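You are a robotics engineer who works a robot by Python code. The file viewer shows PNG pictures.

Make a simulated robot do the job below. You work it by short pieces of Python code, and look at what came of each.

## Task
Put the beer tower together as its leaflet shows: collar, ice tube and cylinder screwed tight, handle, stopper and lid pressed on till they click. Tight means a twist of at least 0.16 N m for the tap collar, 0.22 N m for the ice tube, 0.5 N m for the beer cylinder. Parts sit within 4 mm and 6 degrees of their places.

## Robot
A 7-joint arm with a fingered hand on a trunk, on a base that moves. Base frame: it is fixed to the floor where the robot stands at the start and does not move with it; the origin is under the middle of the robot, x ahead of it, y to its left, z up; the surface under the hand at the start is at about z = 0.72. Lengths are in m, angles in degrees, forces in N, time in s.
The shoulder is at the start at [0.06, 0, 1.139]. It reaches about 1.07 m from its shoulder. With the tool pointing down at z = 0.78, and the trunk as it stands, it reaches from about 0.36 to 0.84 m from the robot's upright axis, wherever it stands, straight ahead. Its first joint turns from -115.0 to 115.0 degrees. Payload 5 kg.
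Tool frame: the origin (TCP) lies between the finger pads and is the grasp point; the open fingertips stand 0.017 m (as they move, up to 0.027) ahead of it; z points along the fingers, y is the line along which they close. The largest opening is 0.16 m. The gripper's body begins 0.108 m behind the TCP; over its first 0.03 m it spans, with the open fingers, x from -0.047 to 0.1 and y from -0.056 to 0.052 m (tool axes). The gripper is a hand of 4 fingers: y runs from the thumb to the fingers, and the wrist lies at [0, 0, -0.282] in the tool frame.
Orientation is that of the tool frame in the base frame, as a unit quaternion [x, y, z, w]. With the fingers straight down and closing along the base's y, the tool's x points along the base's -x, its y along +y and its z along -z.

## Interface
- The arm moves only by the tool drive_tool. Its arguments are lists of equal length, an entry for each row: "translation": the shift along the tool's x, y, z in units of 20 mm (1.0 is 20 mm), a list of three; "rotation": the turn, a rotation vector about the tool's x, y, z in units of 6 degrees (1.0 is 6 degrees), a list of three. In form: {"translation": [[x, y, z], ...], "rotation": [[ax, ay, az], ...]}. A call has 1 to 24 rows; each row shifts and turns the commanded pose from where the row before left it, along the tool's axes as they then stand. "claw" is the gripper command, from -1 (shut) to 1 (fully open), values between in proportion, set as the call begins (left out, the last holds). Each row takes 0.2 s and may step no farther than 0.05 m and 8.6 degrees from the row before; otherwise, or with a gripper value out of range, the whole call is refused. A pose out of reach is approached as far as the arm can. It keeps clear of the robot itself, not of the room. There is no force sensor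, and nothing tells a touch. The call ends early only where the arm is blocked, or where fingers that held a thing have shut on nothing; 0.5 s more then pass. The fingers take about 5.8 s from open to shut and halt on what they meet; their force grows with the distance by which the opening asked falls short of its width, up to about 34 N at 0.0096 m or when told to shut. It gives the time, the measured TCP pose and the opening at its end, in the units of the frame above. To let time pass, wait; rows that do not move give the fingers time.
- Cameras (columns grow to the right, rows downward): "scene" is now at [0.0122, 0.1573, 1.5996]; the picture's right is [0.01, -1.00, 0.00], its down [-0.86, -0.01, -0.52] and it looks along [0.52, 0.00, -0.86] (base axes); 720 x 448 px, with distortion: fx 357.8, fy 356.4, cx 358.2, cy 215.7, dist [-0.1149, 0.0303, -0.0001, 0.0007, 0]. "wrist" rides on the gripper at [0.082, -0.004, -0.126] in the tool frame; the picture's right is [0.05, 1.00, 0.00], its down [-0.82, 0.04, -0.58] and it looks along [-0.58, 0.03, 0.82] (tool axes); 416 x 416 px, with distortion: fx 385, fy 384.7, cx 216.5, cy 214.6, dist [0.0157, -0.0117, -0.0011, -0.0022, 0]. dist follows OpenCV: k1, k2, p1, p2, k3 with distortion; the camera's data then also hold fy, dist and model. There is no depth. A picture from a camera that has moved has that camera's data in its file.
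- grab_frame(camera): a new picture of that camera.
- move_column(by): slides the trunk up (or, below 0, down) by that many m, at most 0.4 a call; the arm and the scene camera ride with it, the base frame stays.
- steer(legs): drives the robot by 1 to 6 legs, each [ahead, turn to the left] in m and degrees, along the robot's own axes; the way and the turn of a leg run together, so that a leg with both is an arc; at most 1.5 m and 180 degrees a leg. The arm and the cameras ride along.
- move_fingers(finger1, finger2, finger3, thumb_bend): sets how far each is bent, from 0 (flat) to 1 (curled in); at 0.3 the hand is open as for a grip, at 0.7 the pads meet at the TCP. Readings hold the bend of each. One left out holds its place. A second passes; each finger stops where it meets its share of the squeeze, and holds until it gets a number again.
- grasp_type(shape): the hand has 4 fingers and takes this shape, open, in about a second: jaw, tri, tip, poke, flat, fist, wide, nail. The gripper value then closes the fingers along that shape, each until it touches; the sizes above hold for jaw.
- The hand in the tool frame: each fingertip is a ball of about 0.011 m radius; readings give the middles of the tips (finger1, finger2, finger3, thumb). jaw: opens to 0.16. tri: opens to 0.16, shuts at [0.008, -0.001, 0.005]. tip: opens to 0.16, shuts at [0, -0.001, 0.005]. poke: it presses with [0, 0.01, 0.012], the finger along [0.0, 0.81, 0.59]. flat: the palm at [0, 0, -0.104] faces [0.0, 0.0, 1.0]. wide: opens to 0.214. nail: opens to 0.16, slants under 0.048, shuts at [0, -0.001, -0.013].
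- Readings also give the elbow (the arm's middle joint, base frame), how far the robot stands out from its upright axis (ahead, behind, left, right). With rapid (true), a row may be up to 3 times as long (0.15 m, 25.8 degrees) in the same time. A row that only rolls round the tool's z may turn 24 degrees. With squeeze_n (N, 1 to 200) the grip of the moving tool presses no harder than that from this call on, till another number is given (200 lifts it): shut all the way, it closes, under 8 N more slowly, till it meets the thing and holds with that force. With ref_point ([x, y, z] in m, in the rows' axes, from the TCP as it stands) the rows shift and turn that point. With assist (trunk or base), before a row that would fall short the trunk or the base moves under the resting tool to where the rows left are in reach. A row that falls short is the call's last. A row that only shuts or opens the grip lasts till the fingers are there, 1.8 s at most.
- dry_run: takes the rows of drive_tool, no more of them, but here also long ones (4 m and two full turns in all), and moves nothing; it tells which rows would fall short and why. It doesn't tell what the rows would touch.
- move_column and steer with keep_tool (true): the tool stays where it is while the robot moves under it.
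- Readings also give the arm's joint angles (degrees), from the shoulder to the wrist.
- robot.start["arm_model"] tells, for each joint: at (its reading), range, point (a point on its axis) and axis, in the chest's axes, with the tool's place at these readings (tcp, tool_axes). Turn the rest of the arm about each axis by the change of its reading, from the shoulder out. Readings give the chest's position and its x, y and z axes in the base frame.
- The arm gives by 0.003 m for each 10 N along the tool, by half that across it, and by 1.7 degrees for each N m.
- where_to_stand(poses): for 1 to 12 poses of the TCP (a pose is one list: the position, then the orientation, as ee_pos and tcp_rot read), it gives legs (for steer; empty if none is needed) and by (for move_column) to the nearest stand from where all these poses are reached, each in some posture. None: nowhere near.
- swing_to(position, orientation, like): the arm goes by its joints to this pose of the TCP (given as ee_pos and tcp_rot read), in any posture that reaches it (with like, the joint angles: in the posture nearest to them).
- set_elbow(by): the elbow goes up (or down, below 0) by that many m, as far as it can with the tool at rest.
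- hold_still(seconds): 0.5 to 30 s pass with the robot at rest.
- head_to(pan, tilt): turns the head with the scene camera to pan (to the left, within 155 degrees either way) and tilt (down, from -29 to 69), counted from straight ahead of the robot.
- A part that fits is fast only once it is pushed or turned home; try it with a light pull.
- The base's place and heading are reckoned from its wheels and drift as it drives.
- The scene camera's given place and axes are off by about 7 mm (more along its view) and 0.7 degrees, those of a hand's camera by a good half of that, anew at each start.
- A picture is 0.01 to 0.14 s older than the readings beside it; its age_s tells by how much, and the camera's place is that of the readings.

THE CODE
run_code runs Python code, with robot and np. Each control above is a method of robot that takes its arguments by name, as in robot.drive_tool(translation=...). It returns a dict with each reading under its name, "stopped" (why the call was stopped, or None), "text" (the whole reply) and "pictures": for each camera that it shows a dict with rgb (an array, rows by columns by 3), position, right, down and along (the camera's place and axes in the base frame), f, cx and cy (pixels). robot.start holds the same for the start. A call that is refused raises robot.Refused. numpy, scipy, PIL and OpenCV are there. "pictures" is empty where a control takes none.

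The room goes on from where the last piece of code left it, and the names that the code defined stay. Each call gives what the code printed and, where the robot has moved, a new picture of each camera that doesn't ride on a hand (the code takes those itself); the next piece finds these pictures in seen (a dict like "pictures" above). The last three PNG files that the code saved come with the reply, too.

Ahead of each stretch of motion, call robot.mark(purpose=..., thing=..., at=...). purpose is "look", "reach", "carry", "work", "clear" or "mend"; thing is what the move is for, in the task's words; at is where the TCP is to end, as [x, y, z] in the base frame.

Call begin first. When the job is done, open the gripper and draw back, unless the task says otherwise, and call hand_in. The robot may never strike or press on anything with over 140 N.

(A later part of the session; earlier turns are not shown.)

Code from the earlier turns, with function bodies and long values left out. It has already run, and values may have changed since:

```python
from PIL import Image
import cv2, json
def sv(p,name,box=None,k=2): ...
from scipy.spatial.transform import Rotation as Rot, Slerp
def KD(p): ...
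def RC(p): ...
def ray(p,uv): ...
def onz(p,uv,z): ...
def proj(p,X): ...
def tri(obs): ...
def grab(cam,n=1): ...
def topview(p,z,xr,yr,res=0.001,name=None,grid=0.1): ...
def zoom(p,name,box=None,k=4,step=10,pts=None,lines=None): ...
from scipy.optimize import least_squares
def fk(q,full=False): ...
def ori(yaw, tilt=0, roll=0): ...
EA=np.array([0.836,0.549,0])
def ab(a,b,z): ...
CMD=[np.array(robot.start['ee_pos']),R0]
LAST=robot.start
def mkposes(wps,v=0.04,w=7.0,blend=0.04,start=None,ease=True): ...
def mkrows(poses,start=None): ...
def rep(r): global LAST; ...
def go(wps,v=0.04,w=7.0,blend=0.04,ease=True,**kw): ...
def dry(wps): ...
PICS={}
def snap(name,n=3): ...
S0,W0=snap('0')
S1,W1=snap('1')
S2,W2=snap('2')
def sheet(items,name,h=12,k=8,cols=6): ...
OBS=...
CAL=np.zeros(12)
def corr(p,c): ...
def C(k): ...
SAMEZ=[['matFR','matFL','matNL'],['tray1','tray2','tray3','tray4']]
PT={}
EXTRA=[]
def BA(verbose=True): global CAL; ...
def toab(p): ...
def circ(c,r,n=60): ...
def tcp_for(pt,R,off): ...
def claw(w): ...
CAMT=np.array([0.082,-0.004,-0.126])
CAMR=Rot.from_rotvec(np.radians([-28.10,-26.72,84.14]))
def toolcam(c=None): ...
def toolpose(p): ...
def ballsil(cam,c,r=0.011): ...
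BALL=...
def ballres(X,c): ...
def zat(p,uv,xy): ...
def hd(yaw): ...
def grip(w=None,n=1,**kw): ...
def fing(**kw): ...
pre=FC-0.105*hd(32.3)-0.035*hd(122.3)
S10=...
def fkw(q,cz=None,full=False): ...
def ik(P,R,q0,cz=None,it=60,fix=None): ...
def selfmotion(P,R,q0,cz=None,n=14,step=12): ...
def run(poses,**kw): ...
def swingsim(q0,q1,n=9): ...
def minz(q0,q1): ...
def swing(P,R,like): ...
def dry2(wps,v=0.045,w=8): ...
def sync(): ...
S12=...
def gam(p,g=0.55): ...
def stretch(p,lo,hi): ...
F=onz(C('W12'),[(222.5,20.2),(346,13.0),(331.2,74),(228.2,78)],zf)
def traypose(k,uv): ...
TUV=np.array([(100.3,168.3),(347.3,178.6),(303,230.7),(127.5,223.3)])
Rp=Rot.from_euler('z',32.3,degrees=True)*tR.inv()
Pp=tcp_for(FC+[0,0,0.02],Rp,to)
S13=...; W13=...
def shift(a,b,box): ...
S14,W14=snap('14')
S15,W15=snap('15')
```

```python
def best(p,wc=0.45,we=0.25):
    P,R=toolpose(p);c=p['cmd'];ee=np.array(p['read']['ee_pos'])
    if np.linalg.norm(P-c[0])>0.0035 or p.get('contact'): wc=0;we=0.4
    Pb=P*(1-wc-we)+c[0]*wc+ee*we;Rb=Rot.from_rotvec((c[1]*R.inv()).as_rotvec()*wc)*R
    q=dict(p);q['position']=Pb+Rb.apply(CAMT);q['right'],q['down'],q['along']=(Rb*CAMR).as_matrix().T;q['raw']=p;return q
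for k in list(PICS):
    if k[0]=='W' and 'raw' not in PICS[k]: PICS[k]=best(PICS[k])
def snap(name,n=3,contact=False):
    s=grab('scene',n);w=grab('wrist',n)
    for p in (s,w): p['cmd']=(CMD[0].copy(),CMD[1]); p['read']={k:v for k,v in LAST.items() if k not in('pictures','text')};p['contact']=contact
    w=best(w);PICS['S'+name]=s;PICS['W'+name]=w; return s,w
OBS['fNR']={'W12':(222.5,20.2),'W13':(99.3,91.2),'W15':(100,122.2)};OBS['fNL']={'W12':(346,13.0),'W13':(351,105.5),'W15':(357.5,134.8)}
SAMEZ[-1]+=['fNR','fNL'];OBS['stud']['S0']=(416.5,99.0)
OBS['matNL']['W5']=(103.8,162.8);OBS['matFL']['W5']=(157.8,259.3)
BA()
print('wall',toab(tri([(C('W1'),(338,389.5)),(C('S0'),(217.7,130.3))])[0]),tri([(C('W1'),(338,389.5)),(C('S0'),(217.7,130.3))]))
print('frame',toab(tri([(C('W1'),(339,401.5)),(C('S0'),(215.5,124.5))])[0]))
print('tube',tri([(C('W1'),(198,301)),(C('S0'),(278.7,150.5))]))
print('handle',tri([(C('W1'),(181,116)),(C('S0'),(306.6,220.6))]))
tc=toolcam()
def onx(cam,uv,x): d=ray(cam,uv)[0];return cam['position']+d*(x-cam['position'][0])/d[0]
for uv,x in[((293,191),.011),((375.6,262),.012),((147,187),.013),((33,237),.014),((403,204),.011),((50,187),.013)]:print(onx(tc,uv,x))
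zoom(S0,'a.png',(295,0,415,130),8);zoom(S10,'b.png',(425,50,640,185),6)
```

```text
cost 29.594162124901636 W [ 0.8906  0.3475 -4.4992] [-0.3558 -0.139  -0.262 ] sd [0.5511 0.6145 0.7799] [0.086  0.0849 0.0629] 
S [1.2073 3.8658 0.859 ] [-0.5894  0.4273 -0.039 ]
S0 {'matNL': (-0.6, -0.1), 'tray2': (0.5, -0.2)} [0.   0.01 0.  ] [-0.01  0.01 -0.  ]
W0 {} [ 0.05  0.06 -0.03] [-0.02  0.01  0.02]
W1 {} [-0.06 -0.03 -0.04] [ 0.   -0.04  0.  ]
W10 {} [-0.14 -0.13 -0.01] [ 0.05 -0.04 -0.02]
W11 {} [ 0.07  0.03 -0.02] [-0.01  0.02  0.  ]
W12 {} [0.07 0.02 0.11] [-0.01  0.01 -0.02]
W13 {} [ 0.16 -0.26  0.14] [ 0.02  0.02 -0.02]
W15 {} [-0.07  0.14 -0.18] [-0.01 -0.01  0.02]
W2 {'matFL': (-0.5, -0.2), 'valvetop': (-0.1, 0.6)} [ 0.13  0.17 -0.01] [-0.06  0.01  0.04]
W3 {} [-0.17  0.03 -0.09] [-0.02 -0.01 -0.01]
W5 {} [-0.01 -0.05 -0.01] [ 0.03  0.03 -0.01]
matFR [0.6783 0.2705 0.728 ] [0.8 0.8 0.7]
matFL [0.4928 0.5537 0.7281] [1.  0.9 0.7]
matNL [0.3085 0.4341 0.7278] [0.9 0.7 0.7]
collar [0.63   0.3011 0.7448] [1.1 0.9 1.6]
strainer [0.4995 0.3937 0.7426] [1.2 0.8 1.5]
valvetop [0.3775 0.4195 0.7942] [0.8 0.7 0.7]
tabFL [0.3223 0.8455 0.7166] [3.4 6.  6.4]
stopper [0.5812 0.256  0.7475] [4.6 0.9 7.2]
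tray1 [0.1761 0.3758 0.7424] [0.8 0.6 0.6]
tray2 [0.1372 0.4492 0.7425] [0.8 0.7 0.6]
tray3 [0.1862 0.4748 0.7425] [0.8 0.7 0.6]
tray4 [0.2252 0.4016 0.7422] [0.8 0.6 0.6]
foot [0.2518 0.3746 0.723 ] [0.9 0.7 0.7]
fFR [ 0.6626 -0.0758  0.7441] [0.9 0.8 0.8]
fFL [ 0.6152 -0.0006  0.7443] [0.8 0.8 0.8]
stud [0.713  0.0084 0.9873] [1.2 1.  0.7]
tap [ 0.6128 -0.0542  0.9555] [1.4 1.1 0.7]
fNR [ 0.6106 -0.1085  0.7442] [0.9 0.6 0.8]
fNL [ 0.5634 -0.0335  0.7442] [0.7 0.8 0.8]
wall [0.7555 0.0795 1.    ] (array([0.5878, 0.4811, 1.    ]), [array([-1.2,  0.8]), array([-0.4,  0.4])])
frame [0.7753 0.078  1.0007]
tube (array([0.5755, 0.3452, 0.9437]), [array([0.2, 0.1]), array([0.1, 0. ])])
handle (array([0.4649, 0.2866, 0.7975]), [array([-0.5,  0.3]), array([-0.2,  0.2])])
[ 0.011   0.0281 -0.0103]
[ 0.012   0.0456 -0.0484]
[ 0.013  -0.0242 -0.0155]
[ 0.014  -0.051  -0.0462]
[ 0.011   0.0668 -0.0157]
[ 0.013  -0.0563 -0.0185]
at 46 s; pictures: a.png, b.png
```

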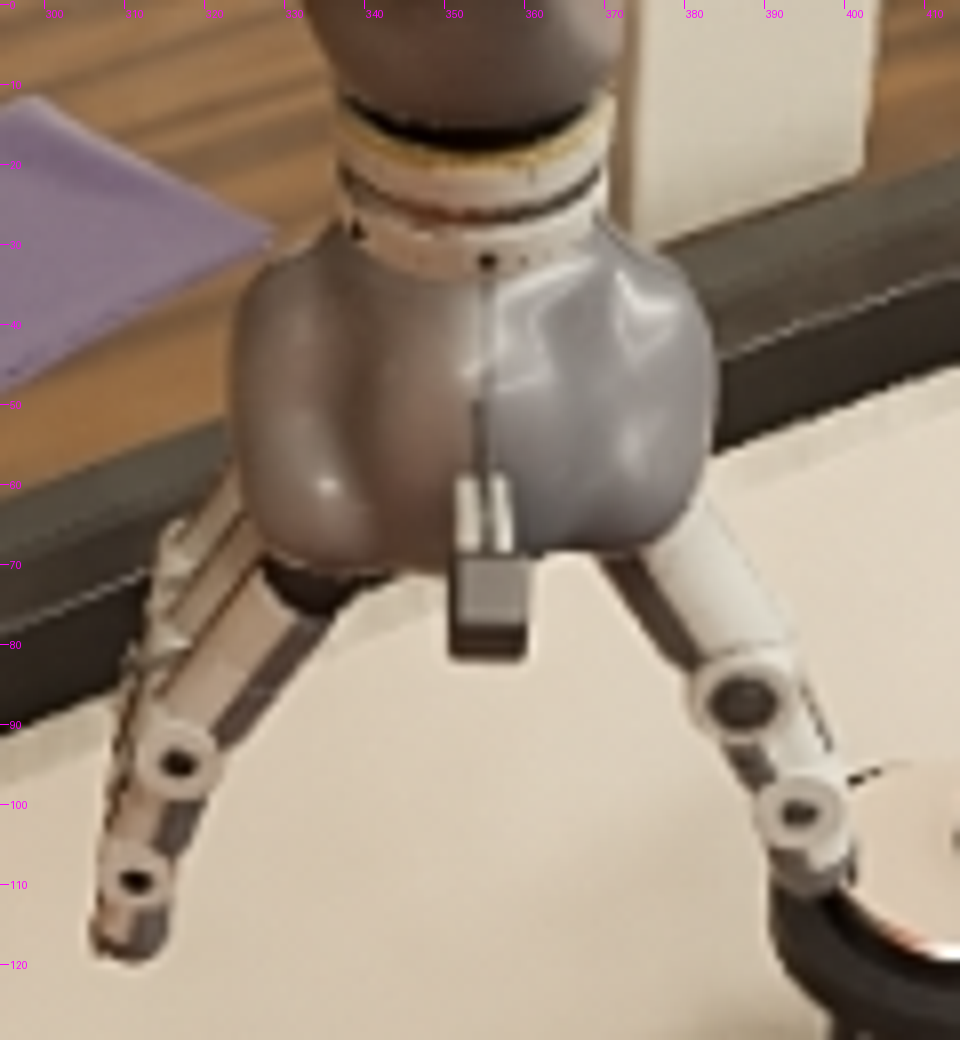

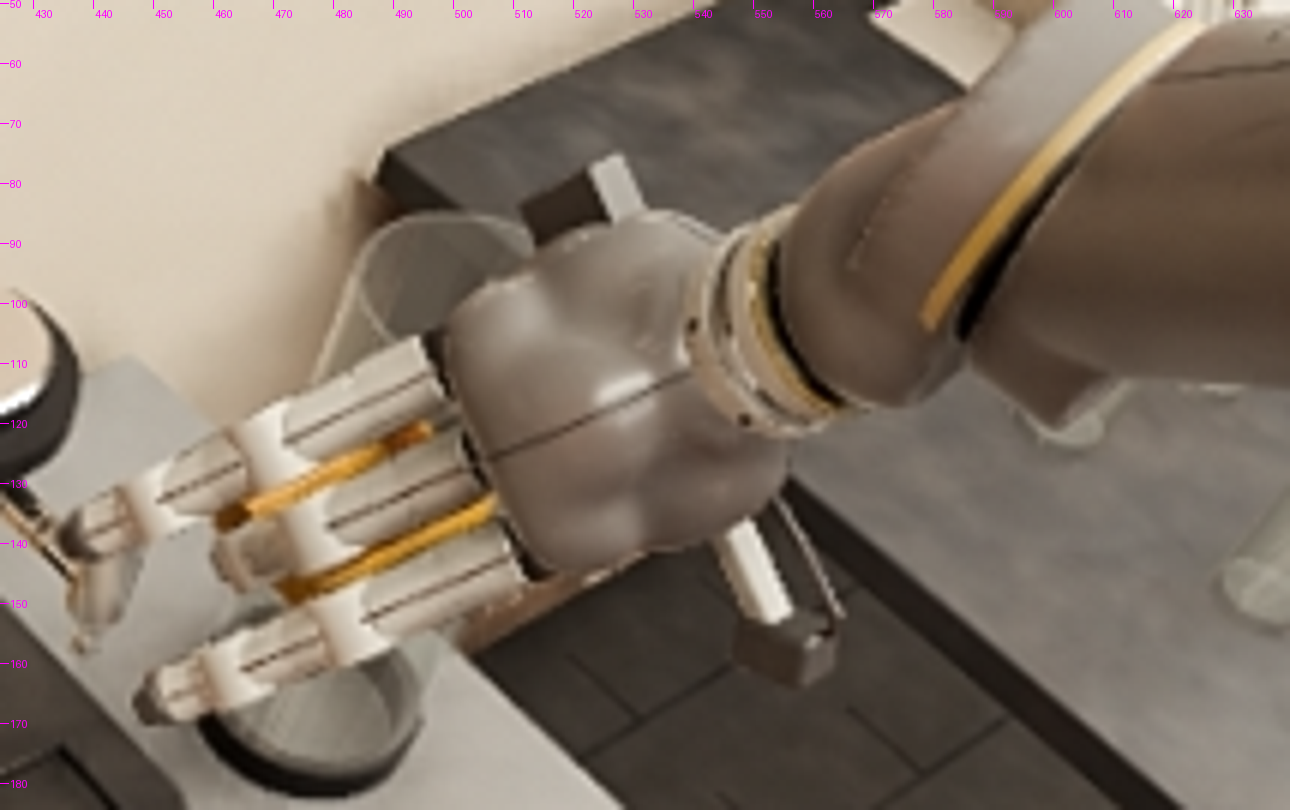

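```python
def intool(sk,wk):
    p=C(sk);P,R=toolpose(PICS[wk]);q=dict(p);q['position']=R.inv().apply(p['position']-P);q['right'],q['down'],q['along']=(R.inv().as_matrix()@RC(p)).T;return q
def ony(cam,uv,y): d=ray(cam,uv)[0];return cam['position']+d*(y-cam['position'][1])/d[1]
c10=intool('S10','W10');print(c10['position'])
for uv in[(510.5,83.5),(520.5,77),(525,75),(529,84),(548,164),(562,158),(540,105),(550,122),(551,86),(560,100),(586,118),(575,73),(600,120)]:print(uv,ony(c10,uv,0))
zoom(S12,'a.png',(425,100,640,220),6);zoom(S1,'b.png',(170,0,370,225),5);zoom(S2,'c.png',(0,180,250,400),4)
```

```text
[-0.039   0.5157 -0.6318]
(510.5, 83.5) [-0.0654  0.     -0.1191]
(520.5, 77) [-0.0671  0.     -0.1462]
(525, 75) [-0.0664  0.     -0.1569]
(529, 84) [-0.0495  0.     -0.1569]
(548, 164) [ 0.0982  0.     -0.1248]
(562, 158) [ 0.0927  0.     -0.1598]
(540, 105) [-0.0085  0.     -0.1605]
(550, 122) [ 0.0252  0.     -0.1658]
(551, 86) [-0.0304  0.     -0.1964]
(560, 100) [-0.0036  0.     -0.2017]
(586, 118) [ 0.0377  0.     -0.233 ]
(575, 73) [-0.0332  0.     -0.2453]
(600, 120) [ 0.0471  0.     -0.2538]
at 46 s; pictures: a.png, b.png, c.png
```

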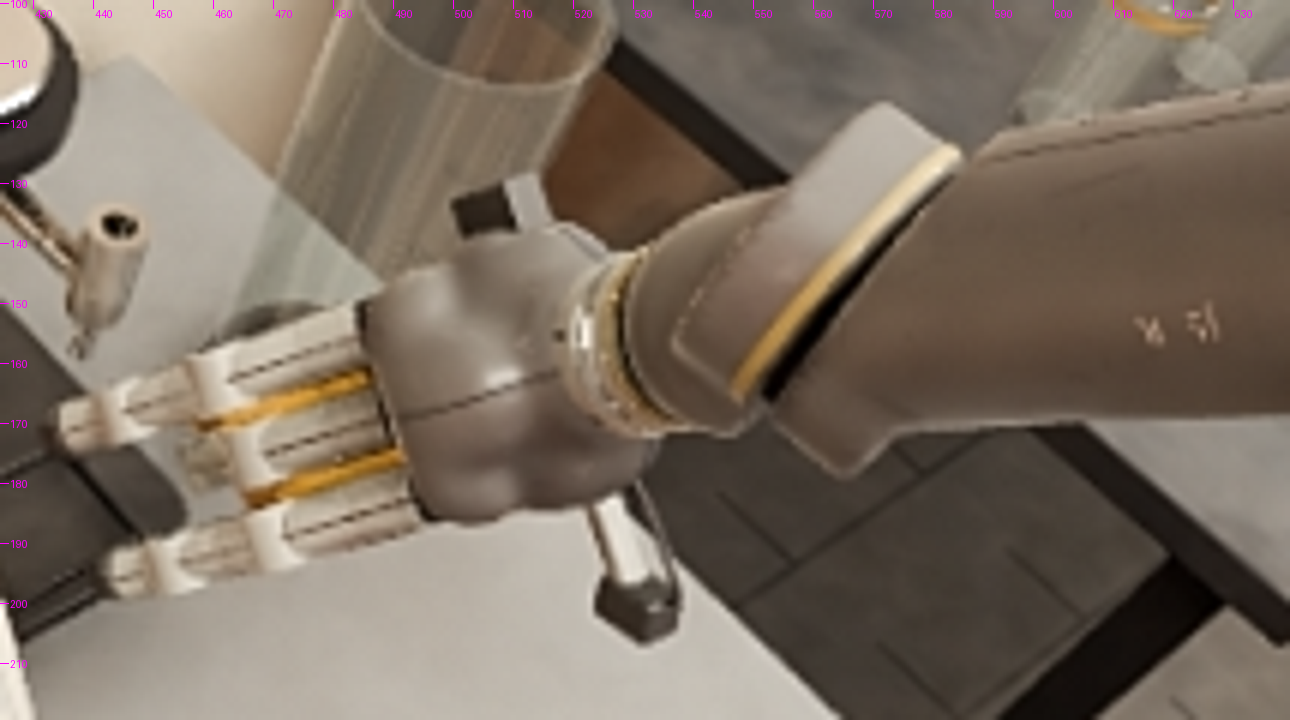

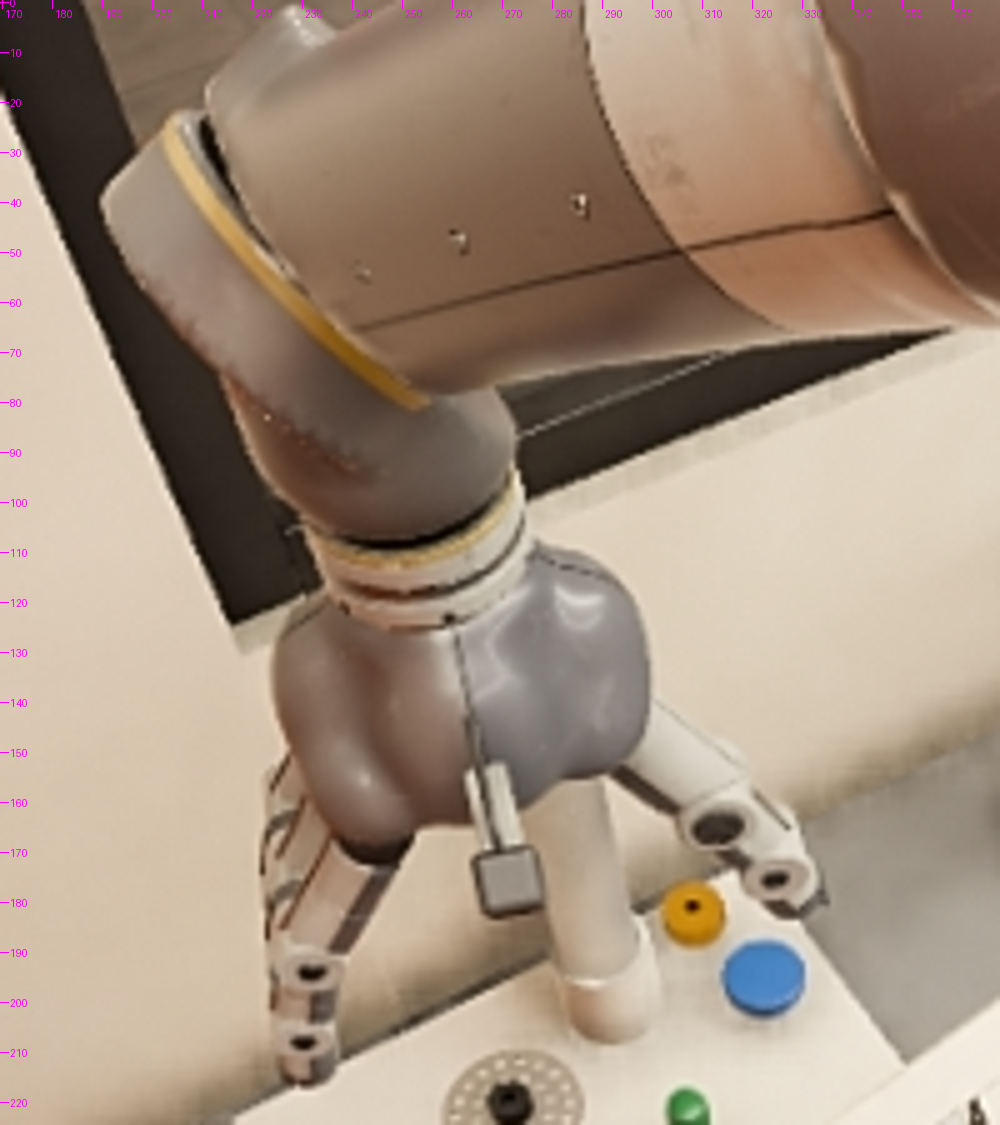

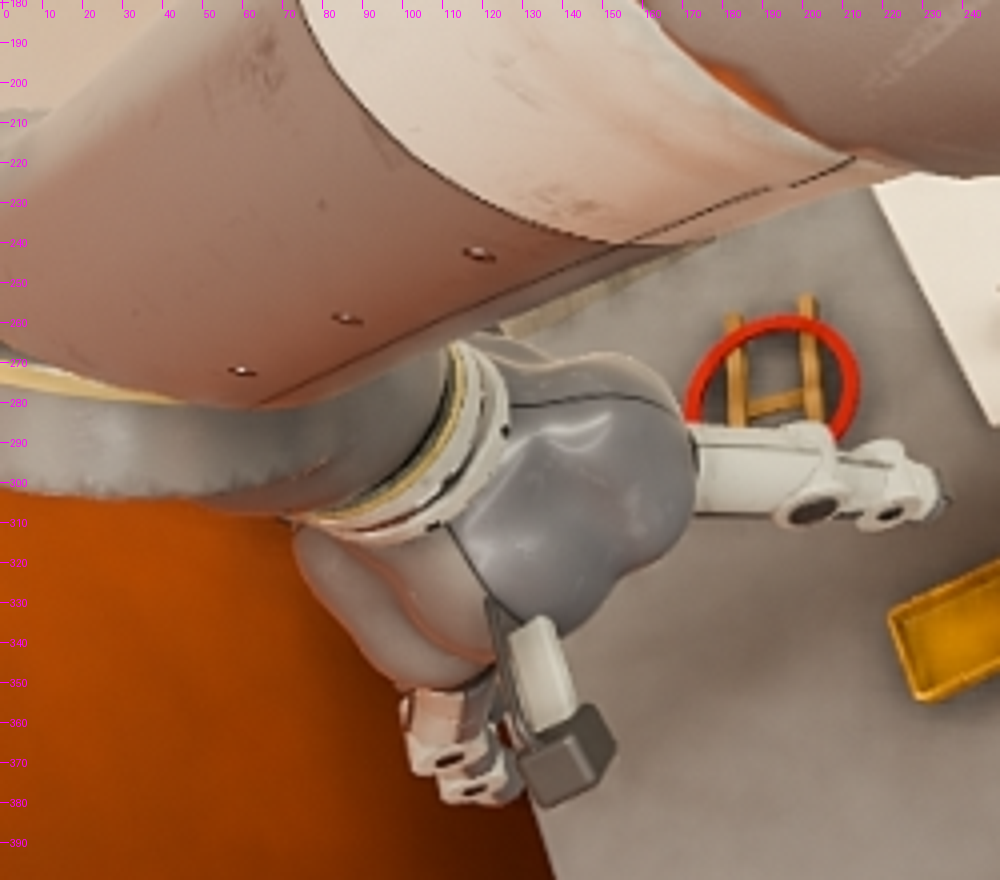

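```python
def hand_spheres(w=0.16,wo=None):
    S=[];wo=w if wo is None else wo
    def chain(pts,rs):
        for (a,b,ra,rb) in zip(pts[:-1],pts[1:],rs[:-1],rs[1:]):
            for t in(0,.33,.66): S.append(np.r_[np.array(a)*(1-t)+np.array(b)*t,ra*(1-t)+rb*t])
    for x,ww in((.03,wo),(0,w),(-.03,wo)):
        ty=ww/2+.011;k=[.008,.053,.091,.125]
        chain([(x,ty,np.interp(ty,[.091,.125],[.006,-.015])),(x,np.interp(ty,k,[.028,.067,.092,.115]),np.interp(ty,k,[-.01,-.016,-.02,-.036])),(x,np.interp(ty,k,[.046,.068,.078,.083]),np.interp(ty,k,[-.048,-.057,-.06,-.065])),(x,.034,-.108)],[.011,.0125,.014,.014])
    ty=ww=w/2+.013;k=[.0137,.052,.093]
    chain([(0,-ty,.004),(0,-np.interp(ty,k,[.024,.056,.09]),-.017),(0,-np.interp(ty,k,[.051,.07,.079]),np.interp(ty,k,[-.046,-.056,-.058])),(0,-.036,-.108)],[.013,.015,.017,.016])
    for x in(-.025,0,.025):
        for y in(-.033,0,.03):
            for z in(-.124,-.145): S.append([x*(0.6 if y<0 else 1),y,z,.023])
    S+=[[.085,-.004,-.133,.019],[.06,0,-.145,.012],[-.058,0,-.137,.018],[0,0,-.19,.035],[0,0,-.23,.045],[0,0,-.28,.065]]
    return np.array(S)
def sd_cyl(X,c,r,z0,z1):
    a=np.linalg.norm(X[:,:2]-np.array(c)[:2],axis=1)-r;b=np.maximum(z0-X[:,2],X[:,2]-z1)
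    return np.minimum(np.maximum(a,b),0)+np.hypot(np.maximum(a,0),np.maximum(b,0))
def sd_quad(X,o,u,v):
    o,u,v=map(np.array,(o,u,v));d=X-o;s=np.clip(d@u/(u@u),0,1);t=np.clip(d@v/(v@v),0,1);return np.linalg.norm(d-s[:,None]*u-t[:,None]*v,axis=1)
CY={'tube':((0.5755,0.3452),.021,.72,.945),'holder':((0.5755,0.3452),.028,.72,.785),'stopper':((0.581,0.256),.024,.72,.75),'collar':((0.630,0.301),.018,.72,.746),
'handle':((0.465,0.2866),.011,.72,.808),'valve':((0.3775,0.4195),.004,.72,.795),'vholder':((0.3775,0.4195),.013,.72,.75),'strainer':((0.4995,0.3937),.012,.72,.745),
'head':((0.713,0.0084),.061,.9,.946),'boss':((0.713,0.0084),.046,.9,.962),'stud':((0.713,0.0084),.004,.9,.988),'column':((0.713,0.0084),.035,.72,.92),'tap':((0.613,-0.0545),.0135,.87,.956),'cylinder':((0.697,-0.209),.058,.72,.975),'lid':((0.43,-0.24),.06,.72,.76)}
def envd(X):
    D={'wall':0.752-X@EA,'table':X[:,2]-0.722,'leaflet':np.minimum(sd_quad(X,(0.108,0.248,0.722),(0.278,-0.315,0),(0.113,0.099,0.262)),sd_quad(X,(0.36,0.19,0.72),(0.03,0.027,0),(0,0,0.22)))-0.004}
    for k,c in CY.items(): D[k]=sd_cyl(X,*c)
    return D
def clear(poses,w=0.16,wo=None,held=None,lim=0.03,show=True):
    S=hand_spheres(w,wo)
    if held is not None:S=np.r_[S,np.array(held,float).reshape(-1,4)]
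    m={}
    for i,(p,r) in enumerate(poses):
        for k,d in envd(np.array(p)+r.apply(S[:,:3])).items():
            d=d-S[:,3];j=d.argmin()
            if k not in m or d[j]<m[k][0]:m[k]=(d[j],i,S[j,:3])
    if show:print('clear:',{k:(round(float(v[0])*1000),v[1],np.round(v[2]*1000).astype(int).tolist()) for k,v in m.items() if v[0]<lim})
    return {k:v[0] for k,v in m.items()}
wps=[(Pp+[0,0,0.025]-0.025*hd(32.3),Rp),(pre+[0,0,0.085]+0.005*hd(122),ori(30,33)),([0.535,-0.135,0.93],ori(18,22)),([0.55,-0.11,1.03],ori(8,6)),([0.575,-0.06,1.05],ori(10,0))]
clear(mkposes(wps,0.035,6,0.03),0.108,0.225)
if dry2(wps):
    go(wps,0.035,6,0.03)
    S16,W16=snap('16'); zoom(W16,'a.png',None,2.5,50,pts=proj(C('W16'),list(PT.values())))
```

```text
clear: {'table': (25, 0, [0, -67, 4]), 'leaflet': (11, 5, [30, 124, -14]), 'tap': (7, 0, [-58, 0, -137]), 'cylinder': (27, 0, [0, -73, -57])}
9 rows: every row is in reach
fingertips at the last pose, as now bent (base frame): [[0.524, 0.056, 1.064], [0.564, 0.004, 1.044], [0.584, 0.062, 1.06], [0.587, -0.125, 1.046]]
t 49.0 pos [0.5747, -0.0608, 1.0492] err mm [-0.3 -0.8 -0.8] deg [-0.2  -0.36 -0.36] w 0.1772 bend [0.02, 0.42, 0.02, 0.43] q [33.9, 20.7, 33.1, 102.2, -32.7, 71.3, -115.5] chest z 1.1384
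at 49 s; pictures: scene, a.png
```

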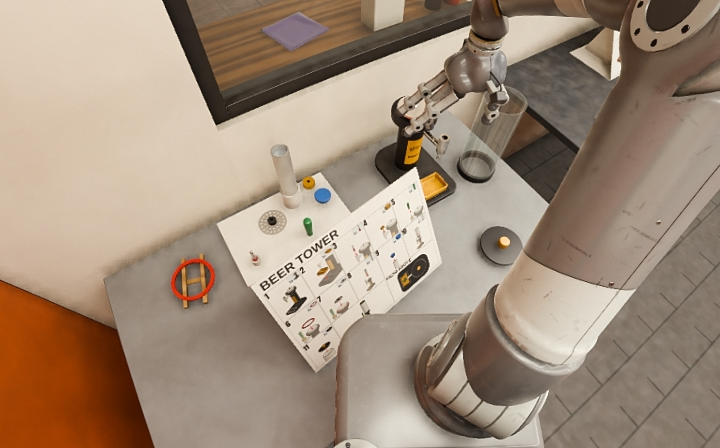

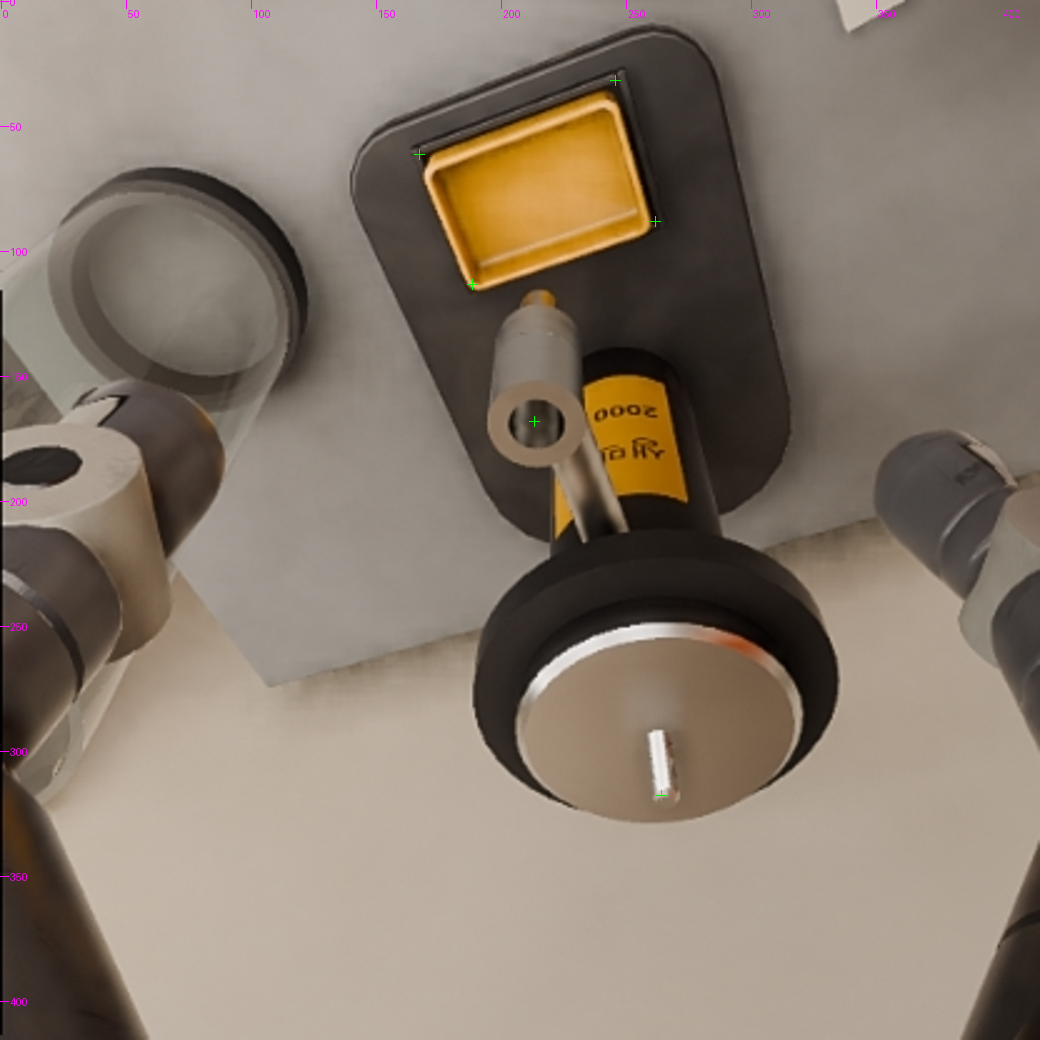

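```python
V=PT['valvetop'].copy()
robot.mark(purpose='reach',thing='tap valve',at=[float(V[0]),float(V[1]),0.786])
rep(robot.grasp_type(shape='jaw'))
Rv=ori(25,0)
wps=[([0.53,0.15,1.05],ori(15)),([0.42,0.37,1.04],ori(22)),([V[0],V[1],0.96],Rv),([V[0],V[1],0.835],Rv)]
clear(mkposes(wps,0.04,6,0.04),0.16)
if dry2(wps):
    go(wps,0.04,6,0.04,claw=claw(0.045),squeeze_n=10);print(LAST['fingertips'])
    S17,W17=snap('17'); zoom(W17,'a.png',None,2.5,50,pts=proj(C('W17'),list(PT.values())))
```

```text
t 49.9 pos [0.5747, -0.0609, 1.0492] err mm [-0.3 -0.9 -0.8] deg [-0.2  -0.36 -0.36] w 0.1585 bend [0.29, 0.3, 0.29, 0.31] q [34.0, 20.7, 33.2, 102.3, -32.7, 71.3, -115.6] chest z 1.1384  
clear: {}
16 rows: every row is in reach
fingertips at the last pose, as now bent (base frame): [[0.312, 0.49, 0.83], [0.34, 0.501, 0.828], [0.366, 0.516, 0.829], [0.416, 0.338, 0.83]]
t 54.4 pos [0.3763, 0.4204, 0.8354] err mm [-1.2  0.9  0.4] deg [-0.16  0.2  -0.18] w 0.0451 bend [0.59, 0.59, 0.59, 0.59] q [-25.2, 44.2, 34.9, 107.1, -49.8, 47.6, -45.4] chest z 1.1383  
[[0.0296, 0.0331, 0.0056], [-0.0002, 0.0332, 0.0059], [-0.0301, 0.0332, 0.0058], [0.0003, -0.0353, 0.0041]]
at 54 s; pictures: scene, a.png
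```

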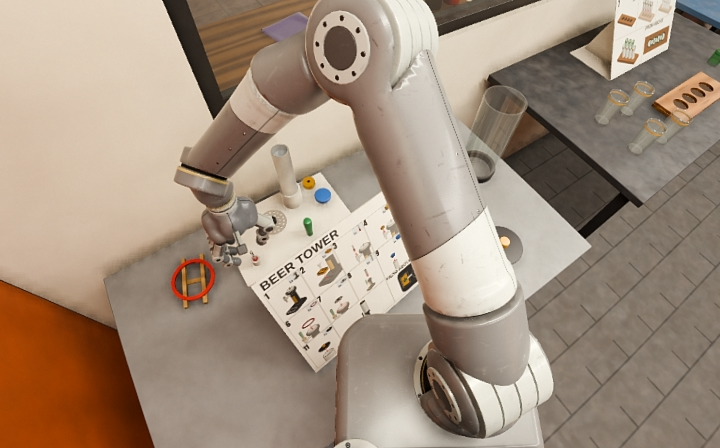

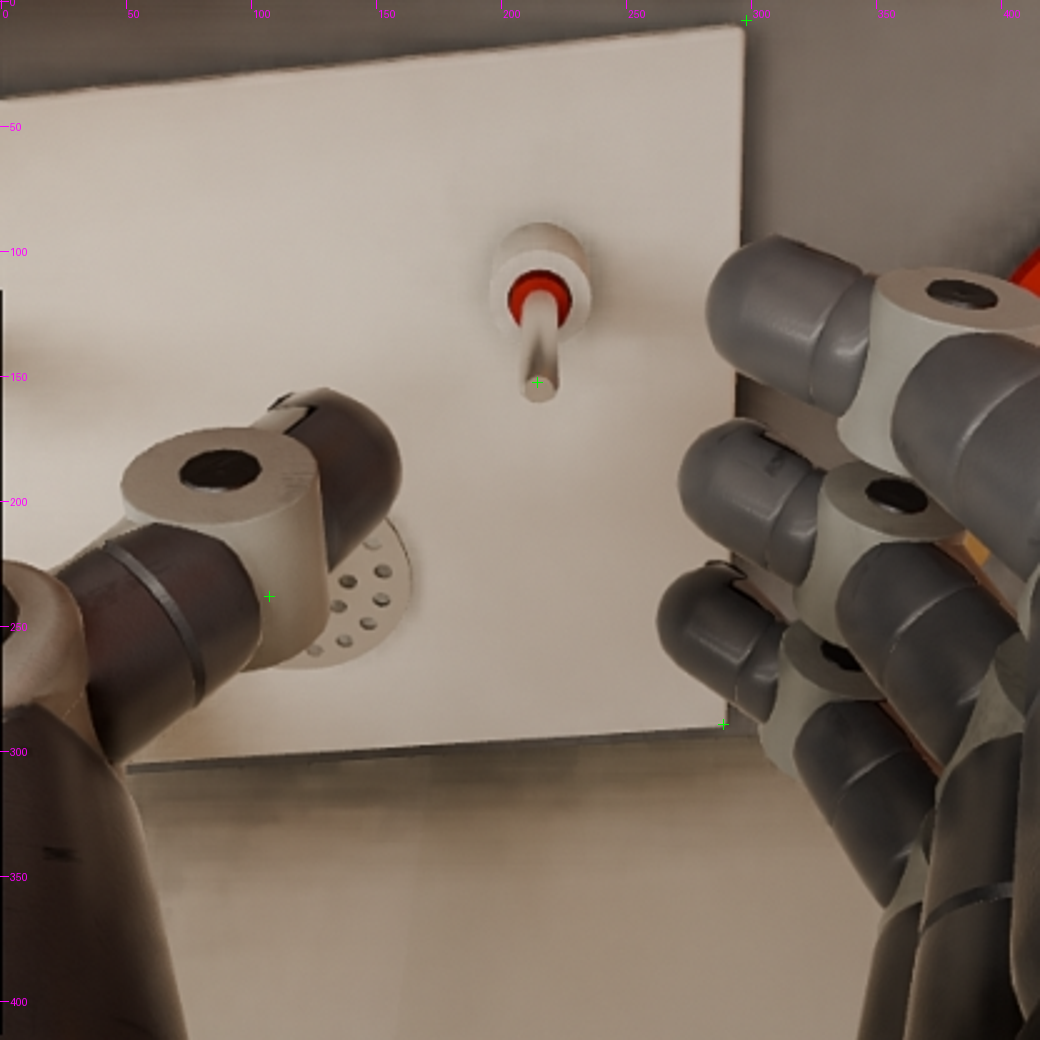

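```python
from scipy.ndimage import map_coordinates, gaussian_filter
def edges(p,curve,h=3.0,thr=3.0,closed=True):
    im=gaussian_filter(p['rgb'].astype(float),(0.6,0.6,0));c=np.array(curve);t=np.gradient(c,axis=0);n=np.c_[t[:,1],-t[:,0]];n/=np.linalg.norm(n,axis=1,keepdims=True)+1e-9
    s=np.arange(-h,h+.01,.25);out=[];idx=[]
    for i,(q,m) in enumerate(zip(c,n)):
        P=q+s[:,None]*m
        if P.min()<0 or P[:,0].max()>im.shape[1]-1 or P[:,1].max()>im.shape[0]-1: continue
        v=np.array([map_coordinates(im[...,k],[P[:,1],P[:,0]],order=1) for k in range(3)]);g=np.linalg.norm(gaussian_filter(np.gradient(v,0.25,axis=1),(0,1.5)),axis=0);j=g.argmax()
        if 0<j<len(s)-1 and g[j]>thr:
            d=0.5*(g[j-1]-g[j+1])/(g[j-1]-2*g[j]+g[j+1]);out.append(q+(s[j]+d*.25)*m);idx.append(i)
    return np.array(out).reshape(-1,2)
def arc(c,r,a0=0,a1=360,n=48): t=np.radians(np.linspace(a0,a1,n));return np.array(c)+r*np.c_[np.cos(t),np.sin(t),0*t]
def fitcirc(views,c,r,fixz=False,fixr=False,hs=(4,2.5,1.5),name=None,thr=3.0,k=None):
    # views: list of (key,[(a0,a1),...]); angles counted from the direction toward the camera
    x=np.r_[c,r];x0=x.copy()
    for h in hs:
        E=[]
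        for key,arcs in views:
            p=C(key);v=p['position']-x[:3];a=np.degrees(np.arctan2(v[1],v[0]))
            E.append((p,np.concatenate([edges(p,proj(p,arc(x[:3],x[3],a+a0,a+a1,max(6,int((a1-a0)/6)))),h,thr) for a0,a1 in arcs])))
        def f(x):
            R=[]
            for p,e in E:
                g=lambda e:np.linalg.norm(onz(p,e,x[2]).reshape(-1,3)[:,:2]-x[:2],axis=1)-x[3]
                cc=proj(p,arc(x[:3],x[3],0,360,721));j=np.linalg.norm(e[:,None]-cc[None,:-1],axis=2).argmin(1);t=cc[j+1]-cc[j];t/=np.linalg.norm(t,axis=1,keepdims=True);d=e-cc[j];R.append(d[:,0]*t[:,1]-d[:,1]*t[:,0])
            return np.r_[np.concatenate(R),(x[2]-x0[2])*(1e6 if fixz else 10),(x[3]-x0[3])*(1e6 if fixr else 10)]
        s=least_squares(f,x,x_scale=0.001,loss='cauchy',f_scale=0.5,diff_step=1e-5);x=s.x
    print('circle',x,'n',[len(e) for p,e in E],'med',round(float(np.median(np.abs(s.fun))),2))
    if name:
        ims=[]
        for p,e in E:
            cc=proj(p,arc(x[:3],x[3]));lo=cc.min(0)-12;hi=cc.max(0)+12;ims.append(zoom(p,None,(lo[0],lo[1],hi[0],hi[1]),k or 480/max(hi-lo),20,lines=[cc]))
        W_=sum(i.width for i in ims);o=Image.new('RGB',(W_,max(i.height for i in ims)));xx=0
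        for i in ims:o.paste(i,(xx,0));xx+=i.width
        o.save(name)
    return x
FULL=[(0,354)]
tp=fitcirc([('W16',FULL)],PT['tap'],0.0135,fixz=True);tb=fitcirc([('W16',FULL)],tp[:3],0.0078,fixz=True,name='a.png')
vt=fitcirc([('W17',FULL)],onz(C('W17'),(215.3,155.3),0.7942),0.003,fixz=True,hs=(2,1.5),name='b.png')
OBS['tap']['W16']=tuple(proj(C('W16'),(tp[:3]+tb[:3])/2));OBS['valvetop']['W17']=tuple(proj(C('W17'),vt[:3]));OBS['stud']['W16']=(265.6,318.5)
OBS['matNL']['W17']=(296.8,10.3);OBS['matFL']['W17']=(290,290.2)
sheet([(n,k,uv) for n in('stud','tap','matNL','matFL','valvetop') for k,uv in OBS[n].items() if k[0]=='W'],'c.png')
tc=toolcam();BALL=BALL[:0]
for cen,rad,cond in[([0.03,.0333,.006],.011,lambda q:q[0]<303),([0,.0333,.006],.011,lambda q:q[0]<288),([-.03,.0333,.006],.011,lambda q:q[0]<277),([0,-.0353,.004],.013,lambda q:q[0]>138)]:
    sil=ballsil(tc,cen,rad);e=np.array([q for q in edges(W17,sil,4) if cond(q)]);BALL.append((cen,rad,e[::2]))
print(np.round(ballres(None,CAL),2))
```

```text
circle [ 0.6136 -0.0533  0.9555  0.0131] n [52] med 0.1
circle [ 0.6136 -0.0534  0.9555  0.0074] n [57] med 0.1
circle [0.3787 0.4205 0.7942 0.0029] n [52] med 0.17
[-0.75 -1.11 -1.42 -1.08 -0.9  -0.76 -0.45 -0.12 -0.69 -1.15 -1.3  -1.11 -1.19 -1.03 -0.99 -0.96 -0.85 -0.74 -0.38 -0.78 -1.04 -1.01 -1.1  -1.18 -1.22 -1.13
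 -1.26 -1.15 -0.22 -0.41 -0.62 -0.52 -0.21  1.25 -0.36 -0.36 -0.29 -0.33 -0.22]
at 54 s; pictures: a.png, b.png, c.png
```

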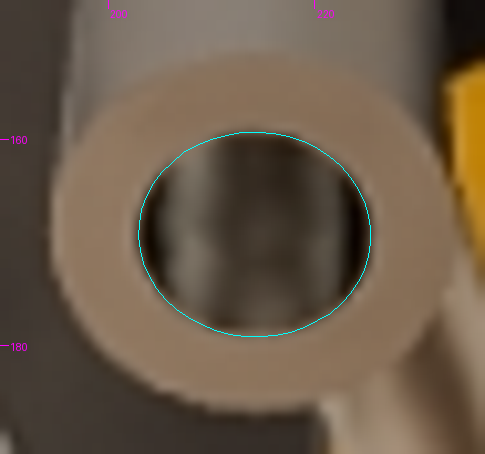

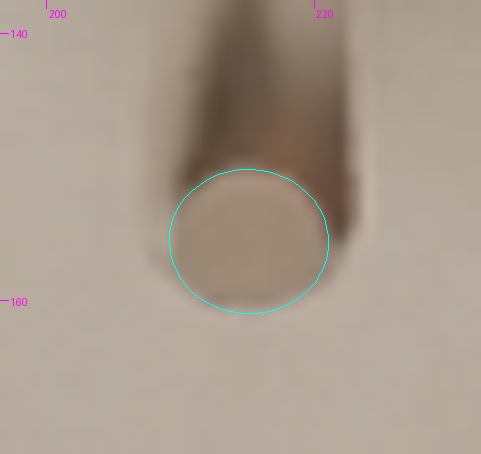

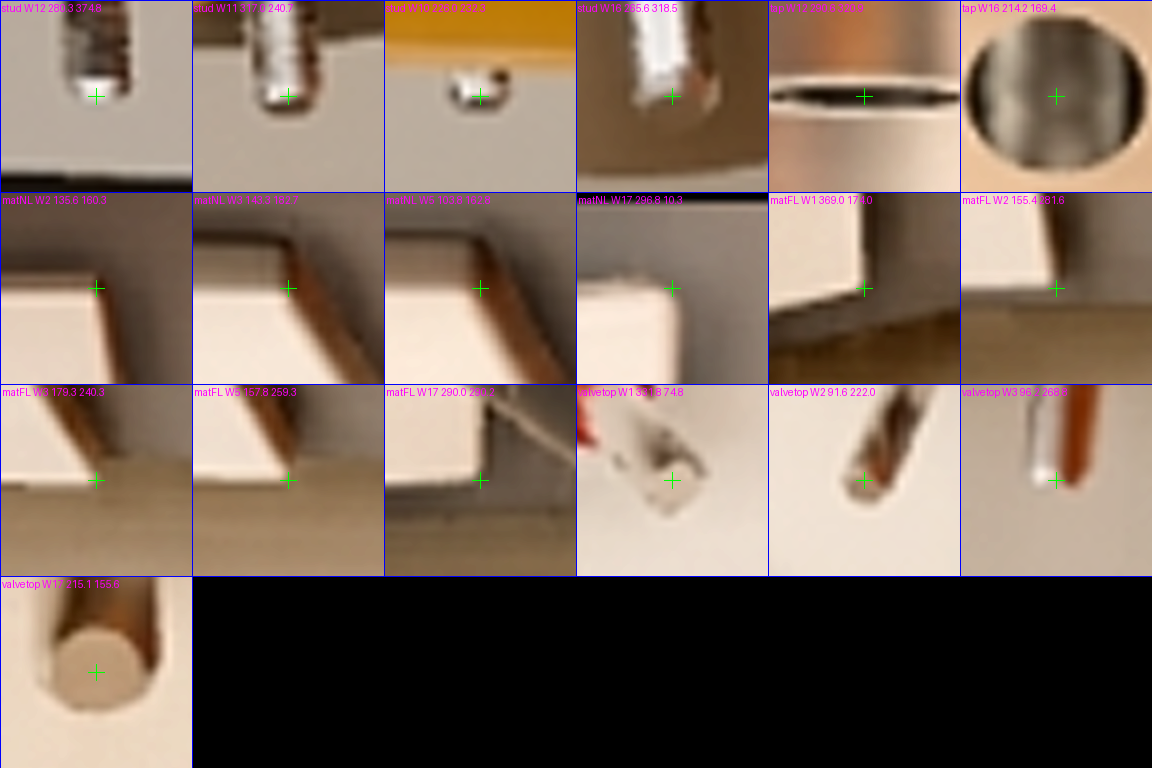

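```python
def ballres(X,c):
    cam=toolcam(c[:6]);r=[];ms=[]
    for cen,rad,uvs in BALL:
        d=ray(cam,uvs);v=np.array(cen)-cam['position'];e=np.linalg.norm(np.cross(d,v),axis=1)-rad;r+=list((e-e.mean())/0.0006);ms.append(e.mean())
    return r+[(np.mean(ms[:3])-ms[3])/0.0008]
BALL[3]=(BALL[3][0],BALL[3][1],np.delete(BALL[3][2],5,0))
EXTRA[:]=[ballres];OBS['stud']['W16']=(265.9,318.2);OBS['valvetop']['W3']=(96.3,269.2)
BA();print(np.round(ballres(None,CAL),1))
V=PT['valvetop'].copy()
print(onz(C('W17'),OBS['valvetop']['W17'],V[2]))
zp=zat(C('W3'),(101.5,225),V);print(zp,zat(C('W3'),(103,201),V),zat(C('W3'),(102,220),V))
fitcirc([('W17',[(-120,120)])],zp,0.0065,fixz=True,name='a.png',hs=(2,1.5))
```

```text
cost 38.471780666536674 W [ 0.3824  0.2598 -4.2535] [-0.4009 -0.1071 -0.2133] sd [0.3975 0.2784 0.6664] [0.0751 0.0726 0.0579] 
S [1.4685 2.6262 1.4817] [-0.6165  0.398  -0.0639]
S0 {'tray2': (0.5, -0.1)} [0.01 0.01 0.  ] [-0.01  0.01 -0.  ]
W0 {} [ 0.1   0.11 -0.05] [-0.03  0.02  0.02]
W1 {} [-0.01  0.08  0.02] [-0.02 -0.03  0.01]
W10 {} [-0.12 -0.13  0.  ] [ 0.06 -0.05 -0.04]
W11 {} [ 0.13  0.04 -0.04] [-0.01  0.04  0.  ]
W12 {} [ 0.06 -0.04  0.16] [ 0.01  0.02 -0.04]
W13 {} [ 0.21 -0.29  0.14] [ 0.02  0.03 -0.02]
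W15 {} [-0.02  0.11 -0.17] [-0.01 -0.    0.02]
W16 {} [-0.2   0.05 -0.  ] [-0.01 -0.04  0.02]
W17 {} [-0.01 -0.3  -0.12] [ 0.04 -0.02  0.05]
W2 {'valvetop': (-0.0, 0.9)} [ 0.09  0.28 -0.02] [-0.08  0.    0.01]
W3 {} [-0.14  0.01 -0.05] [-0.01  0.   -0.02]
W5 {'matFL': (0.7, -0.3)} [-0.01 -0.   -0.01] [ 0.03  0.04 -0.02]
matFR [0.679  0.2707 0.7279] [0.7 0.7 0.6]
matFL [0.4935 0.5541 0.728 ] [0.7 0.7 0.6]
matNL [0.3098 0.4341 0.7273] [0.5 0.5 0.5]
collar [0.6307 0.3012 0.7449] [0.9 0.7 1.6]
strainer [0.5001 0.3938 0.743 ] [1.  0.7 1.5]
valvetop [0.3784 0.4198 0.7945] [0.5 0.5 0.6]
tabFL [0.322  0.844  0.7189] [3.1 5.6 6. ]
stopper [0.5814 0.2562 0.7481] [4.5 0.7 7.1]
tray1 [0.1769 0.3759 0.742 ] [0.6 0.5 0.5]
tray2 [0.138  0.4493 0.7422] [0.6 0.6 0.5]
tray3 [0.1871 0.475  0.7422] [0.6 0.6 0.5]
tray4 [0.2261 0.4017 0.7419] [0.7 0.5 0.5]
foot [0.2527 0.3747 0.7226] [0.8 0.5 0.6]
fFR [ 0.6631 -0.0757  0.7439] [0.8 0.7 0.6]
fFL [ 0.6157 -0.0006  0.7441] [0.7 0.7 0.5]
stud [0.7139 0.0088 0.9872] [0.8 0.6 0.5]
tap [ 0.6141 -0.0539  0.9553] [0.5 0.5 0.5]
fNR [ 0.6111 -0.1086  0.744 ] [0.8 0.5 0.6]
fNL [ 0.5638 -0.0334  0.744 ] [0.6 0.7 0.6]
[-0.  -0.5 -0.7 -0.2  0.   0.1  0.5  0.8  0.3 -0.3 -0.4 -0.  -0.1  0.1  0.1  0.1  0.1  0.1  0.9  0.4  0.   0.2  0.1 -0.1 -0.2 -0.2 -0.5 -0.5  0.1 -0.2 -0.5
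 -0.2  0.4  0.1  0.   0.1 -0.1  0.1  0. ]
[0.3789 0.4202 0.7945]
[0.3784 0.4198 0.752 ] [0.3787 0.4185 0.7279] [0.3784 0.4197 0.7471]
circle [0.3777 0.4195 0.752  0.0074] n [38] med 0.13
at 54 s; pictures: a.png
```

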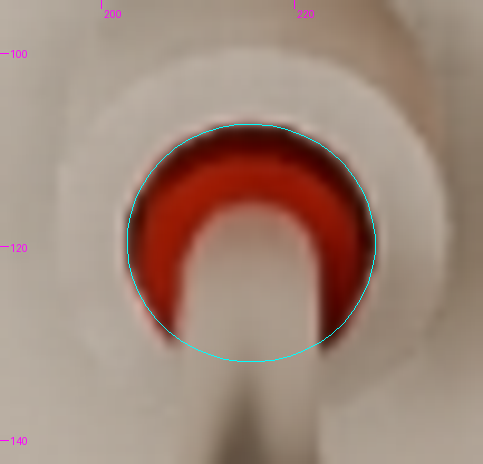

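```python
Vg=np.array([0.3786,0.4200,0.781]);Rv=ori(25,0,3.5)
go([(tcp_for(Vg,Rv,[0,0,0.005]),Rv)],v=0.018,claw=claw(0.022))
S18,W18=snap('18');zoom(W18,'a.png',None,2,50,pts=proj(C('W18'),[V,Vg,zp]))
u=proj(C('W18'),V);print(u)
vt=fitcirc([('W18',FULL)],V,0.003,fixz=True,hs=(3,2,1.5));P,R=toolpose(W18);o=R.inv().apply([vt[0],vt[1],0.781]-P);print('stem in tool',o)
if abs(o[0])<0.0012 and abs(o[1])<0.002:
    grip(0,squeeze_n=7)
    S19,W19=snap('19');zoom(W19,'b.png',None,2.5,50,pts=proj(C('W19'),[V,Vg,zp]))
```

```text
t 55.9 pos [0.3799, 0.4205, 0.7871] err mm [1.2 0.8 1.1] deg [-0.19 -0.11 -0.15] w 0.0235 bend [0.65, 0.65, 0.65, 0.65] q [-24.8, 49.3, 32.9, 107.4, -50.7, 39.1, -42.4] chest z 1.1383  
[218.192  206.8116]
circle [0.378  0.4193 0.7945 0.0028] n [51] med 0.13
stem in tool [ 0.0015 -0.0003  0.0053]
at 56 s; pictures: scene, a.png
```

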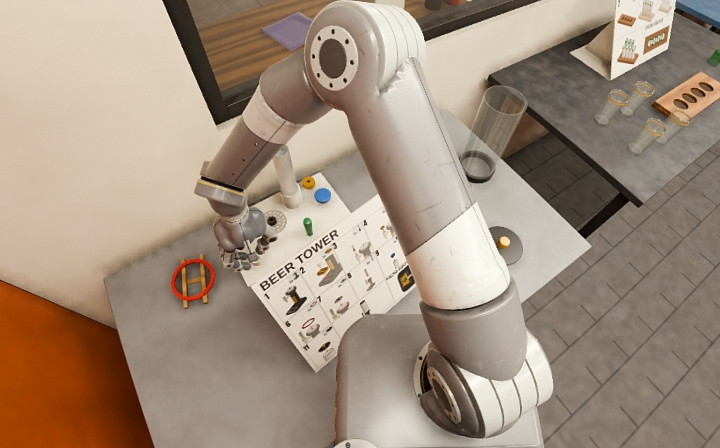

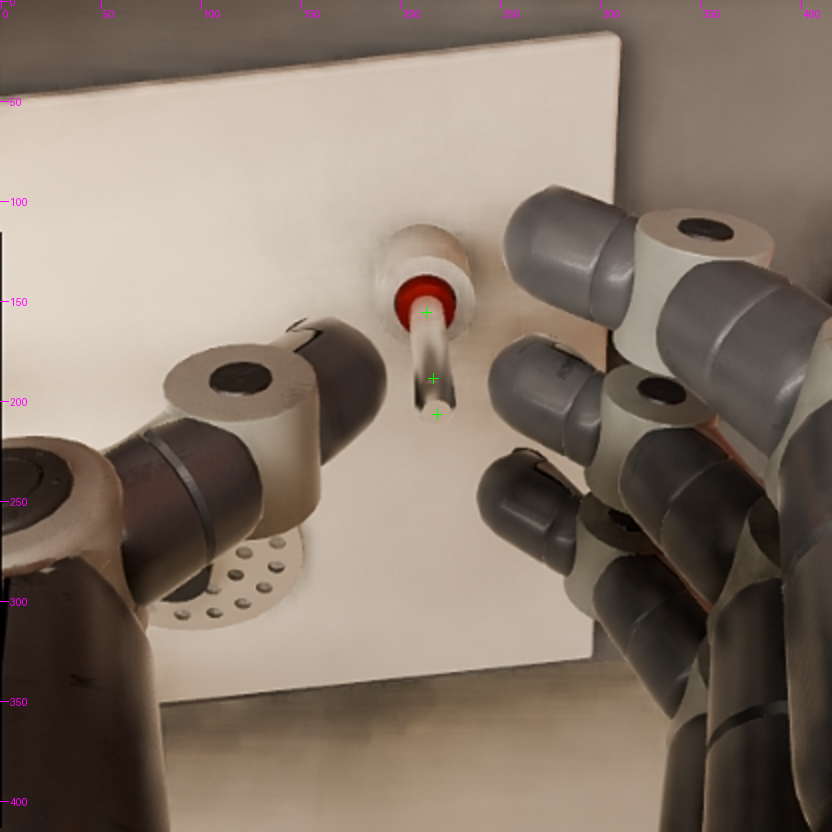

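```python
p=CMD[0]+Rv.apply([0.0012,0,0])
r=run([(p,Rv)]*5,claw=-1,squeeze_n=7);print(r['fingertips'])
S19,W19=snap('19');zoom(W19,'b.png',None,2.5,50,pts=proj(C('W19'),[V,Vg,zp]))
```

```text
t 57.4 pos [0.378, 0.4206, 0.7868] err mm [0.4 1.4 0.8] deg [-0.19 -0.11 -0.15] w 0.0025 bend [0.71, 0.68, 0.71, 0.69] q [-24.8, 49.2, 32.8, 107.7, -50.7, 38.9, -42.2] chest z 1.1394  
[[0.0297, 0.0085, 0.0047], [0.0009, 0.0138, 0.0072], [-0.03, 0.0081, 0.0054], [-0.0008, -0.0131, 0.0041]]
at 57 s; pictures: scene, b.png
```

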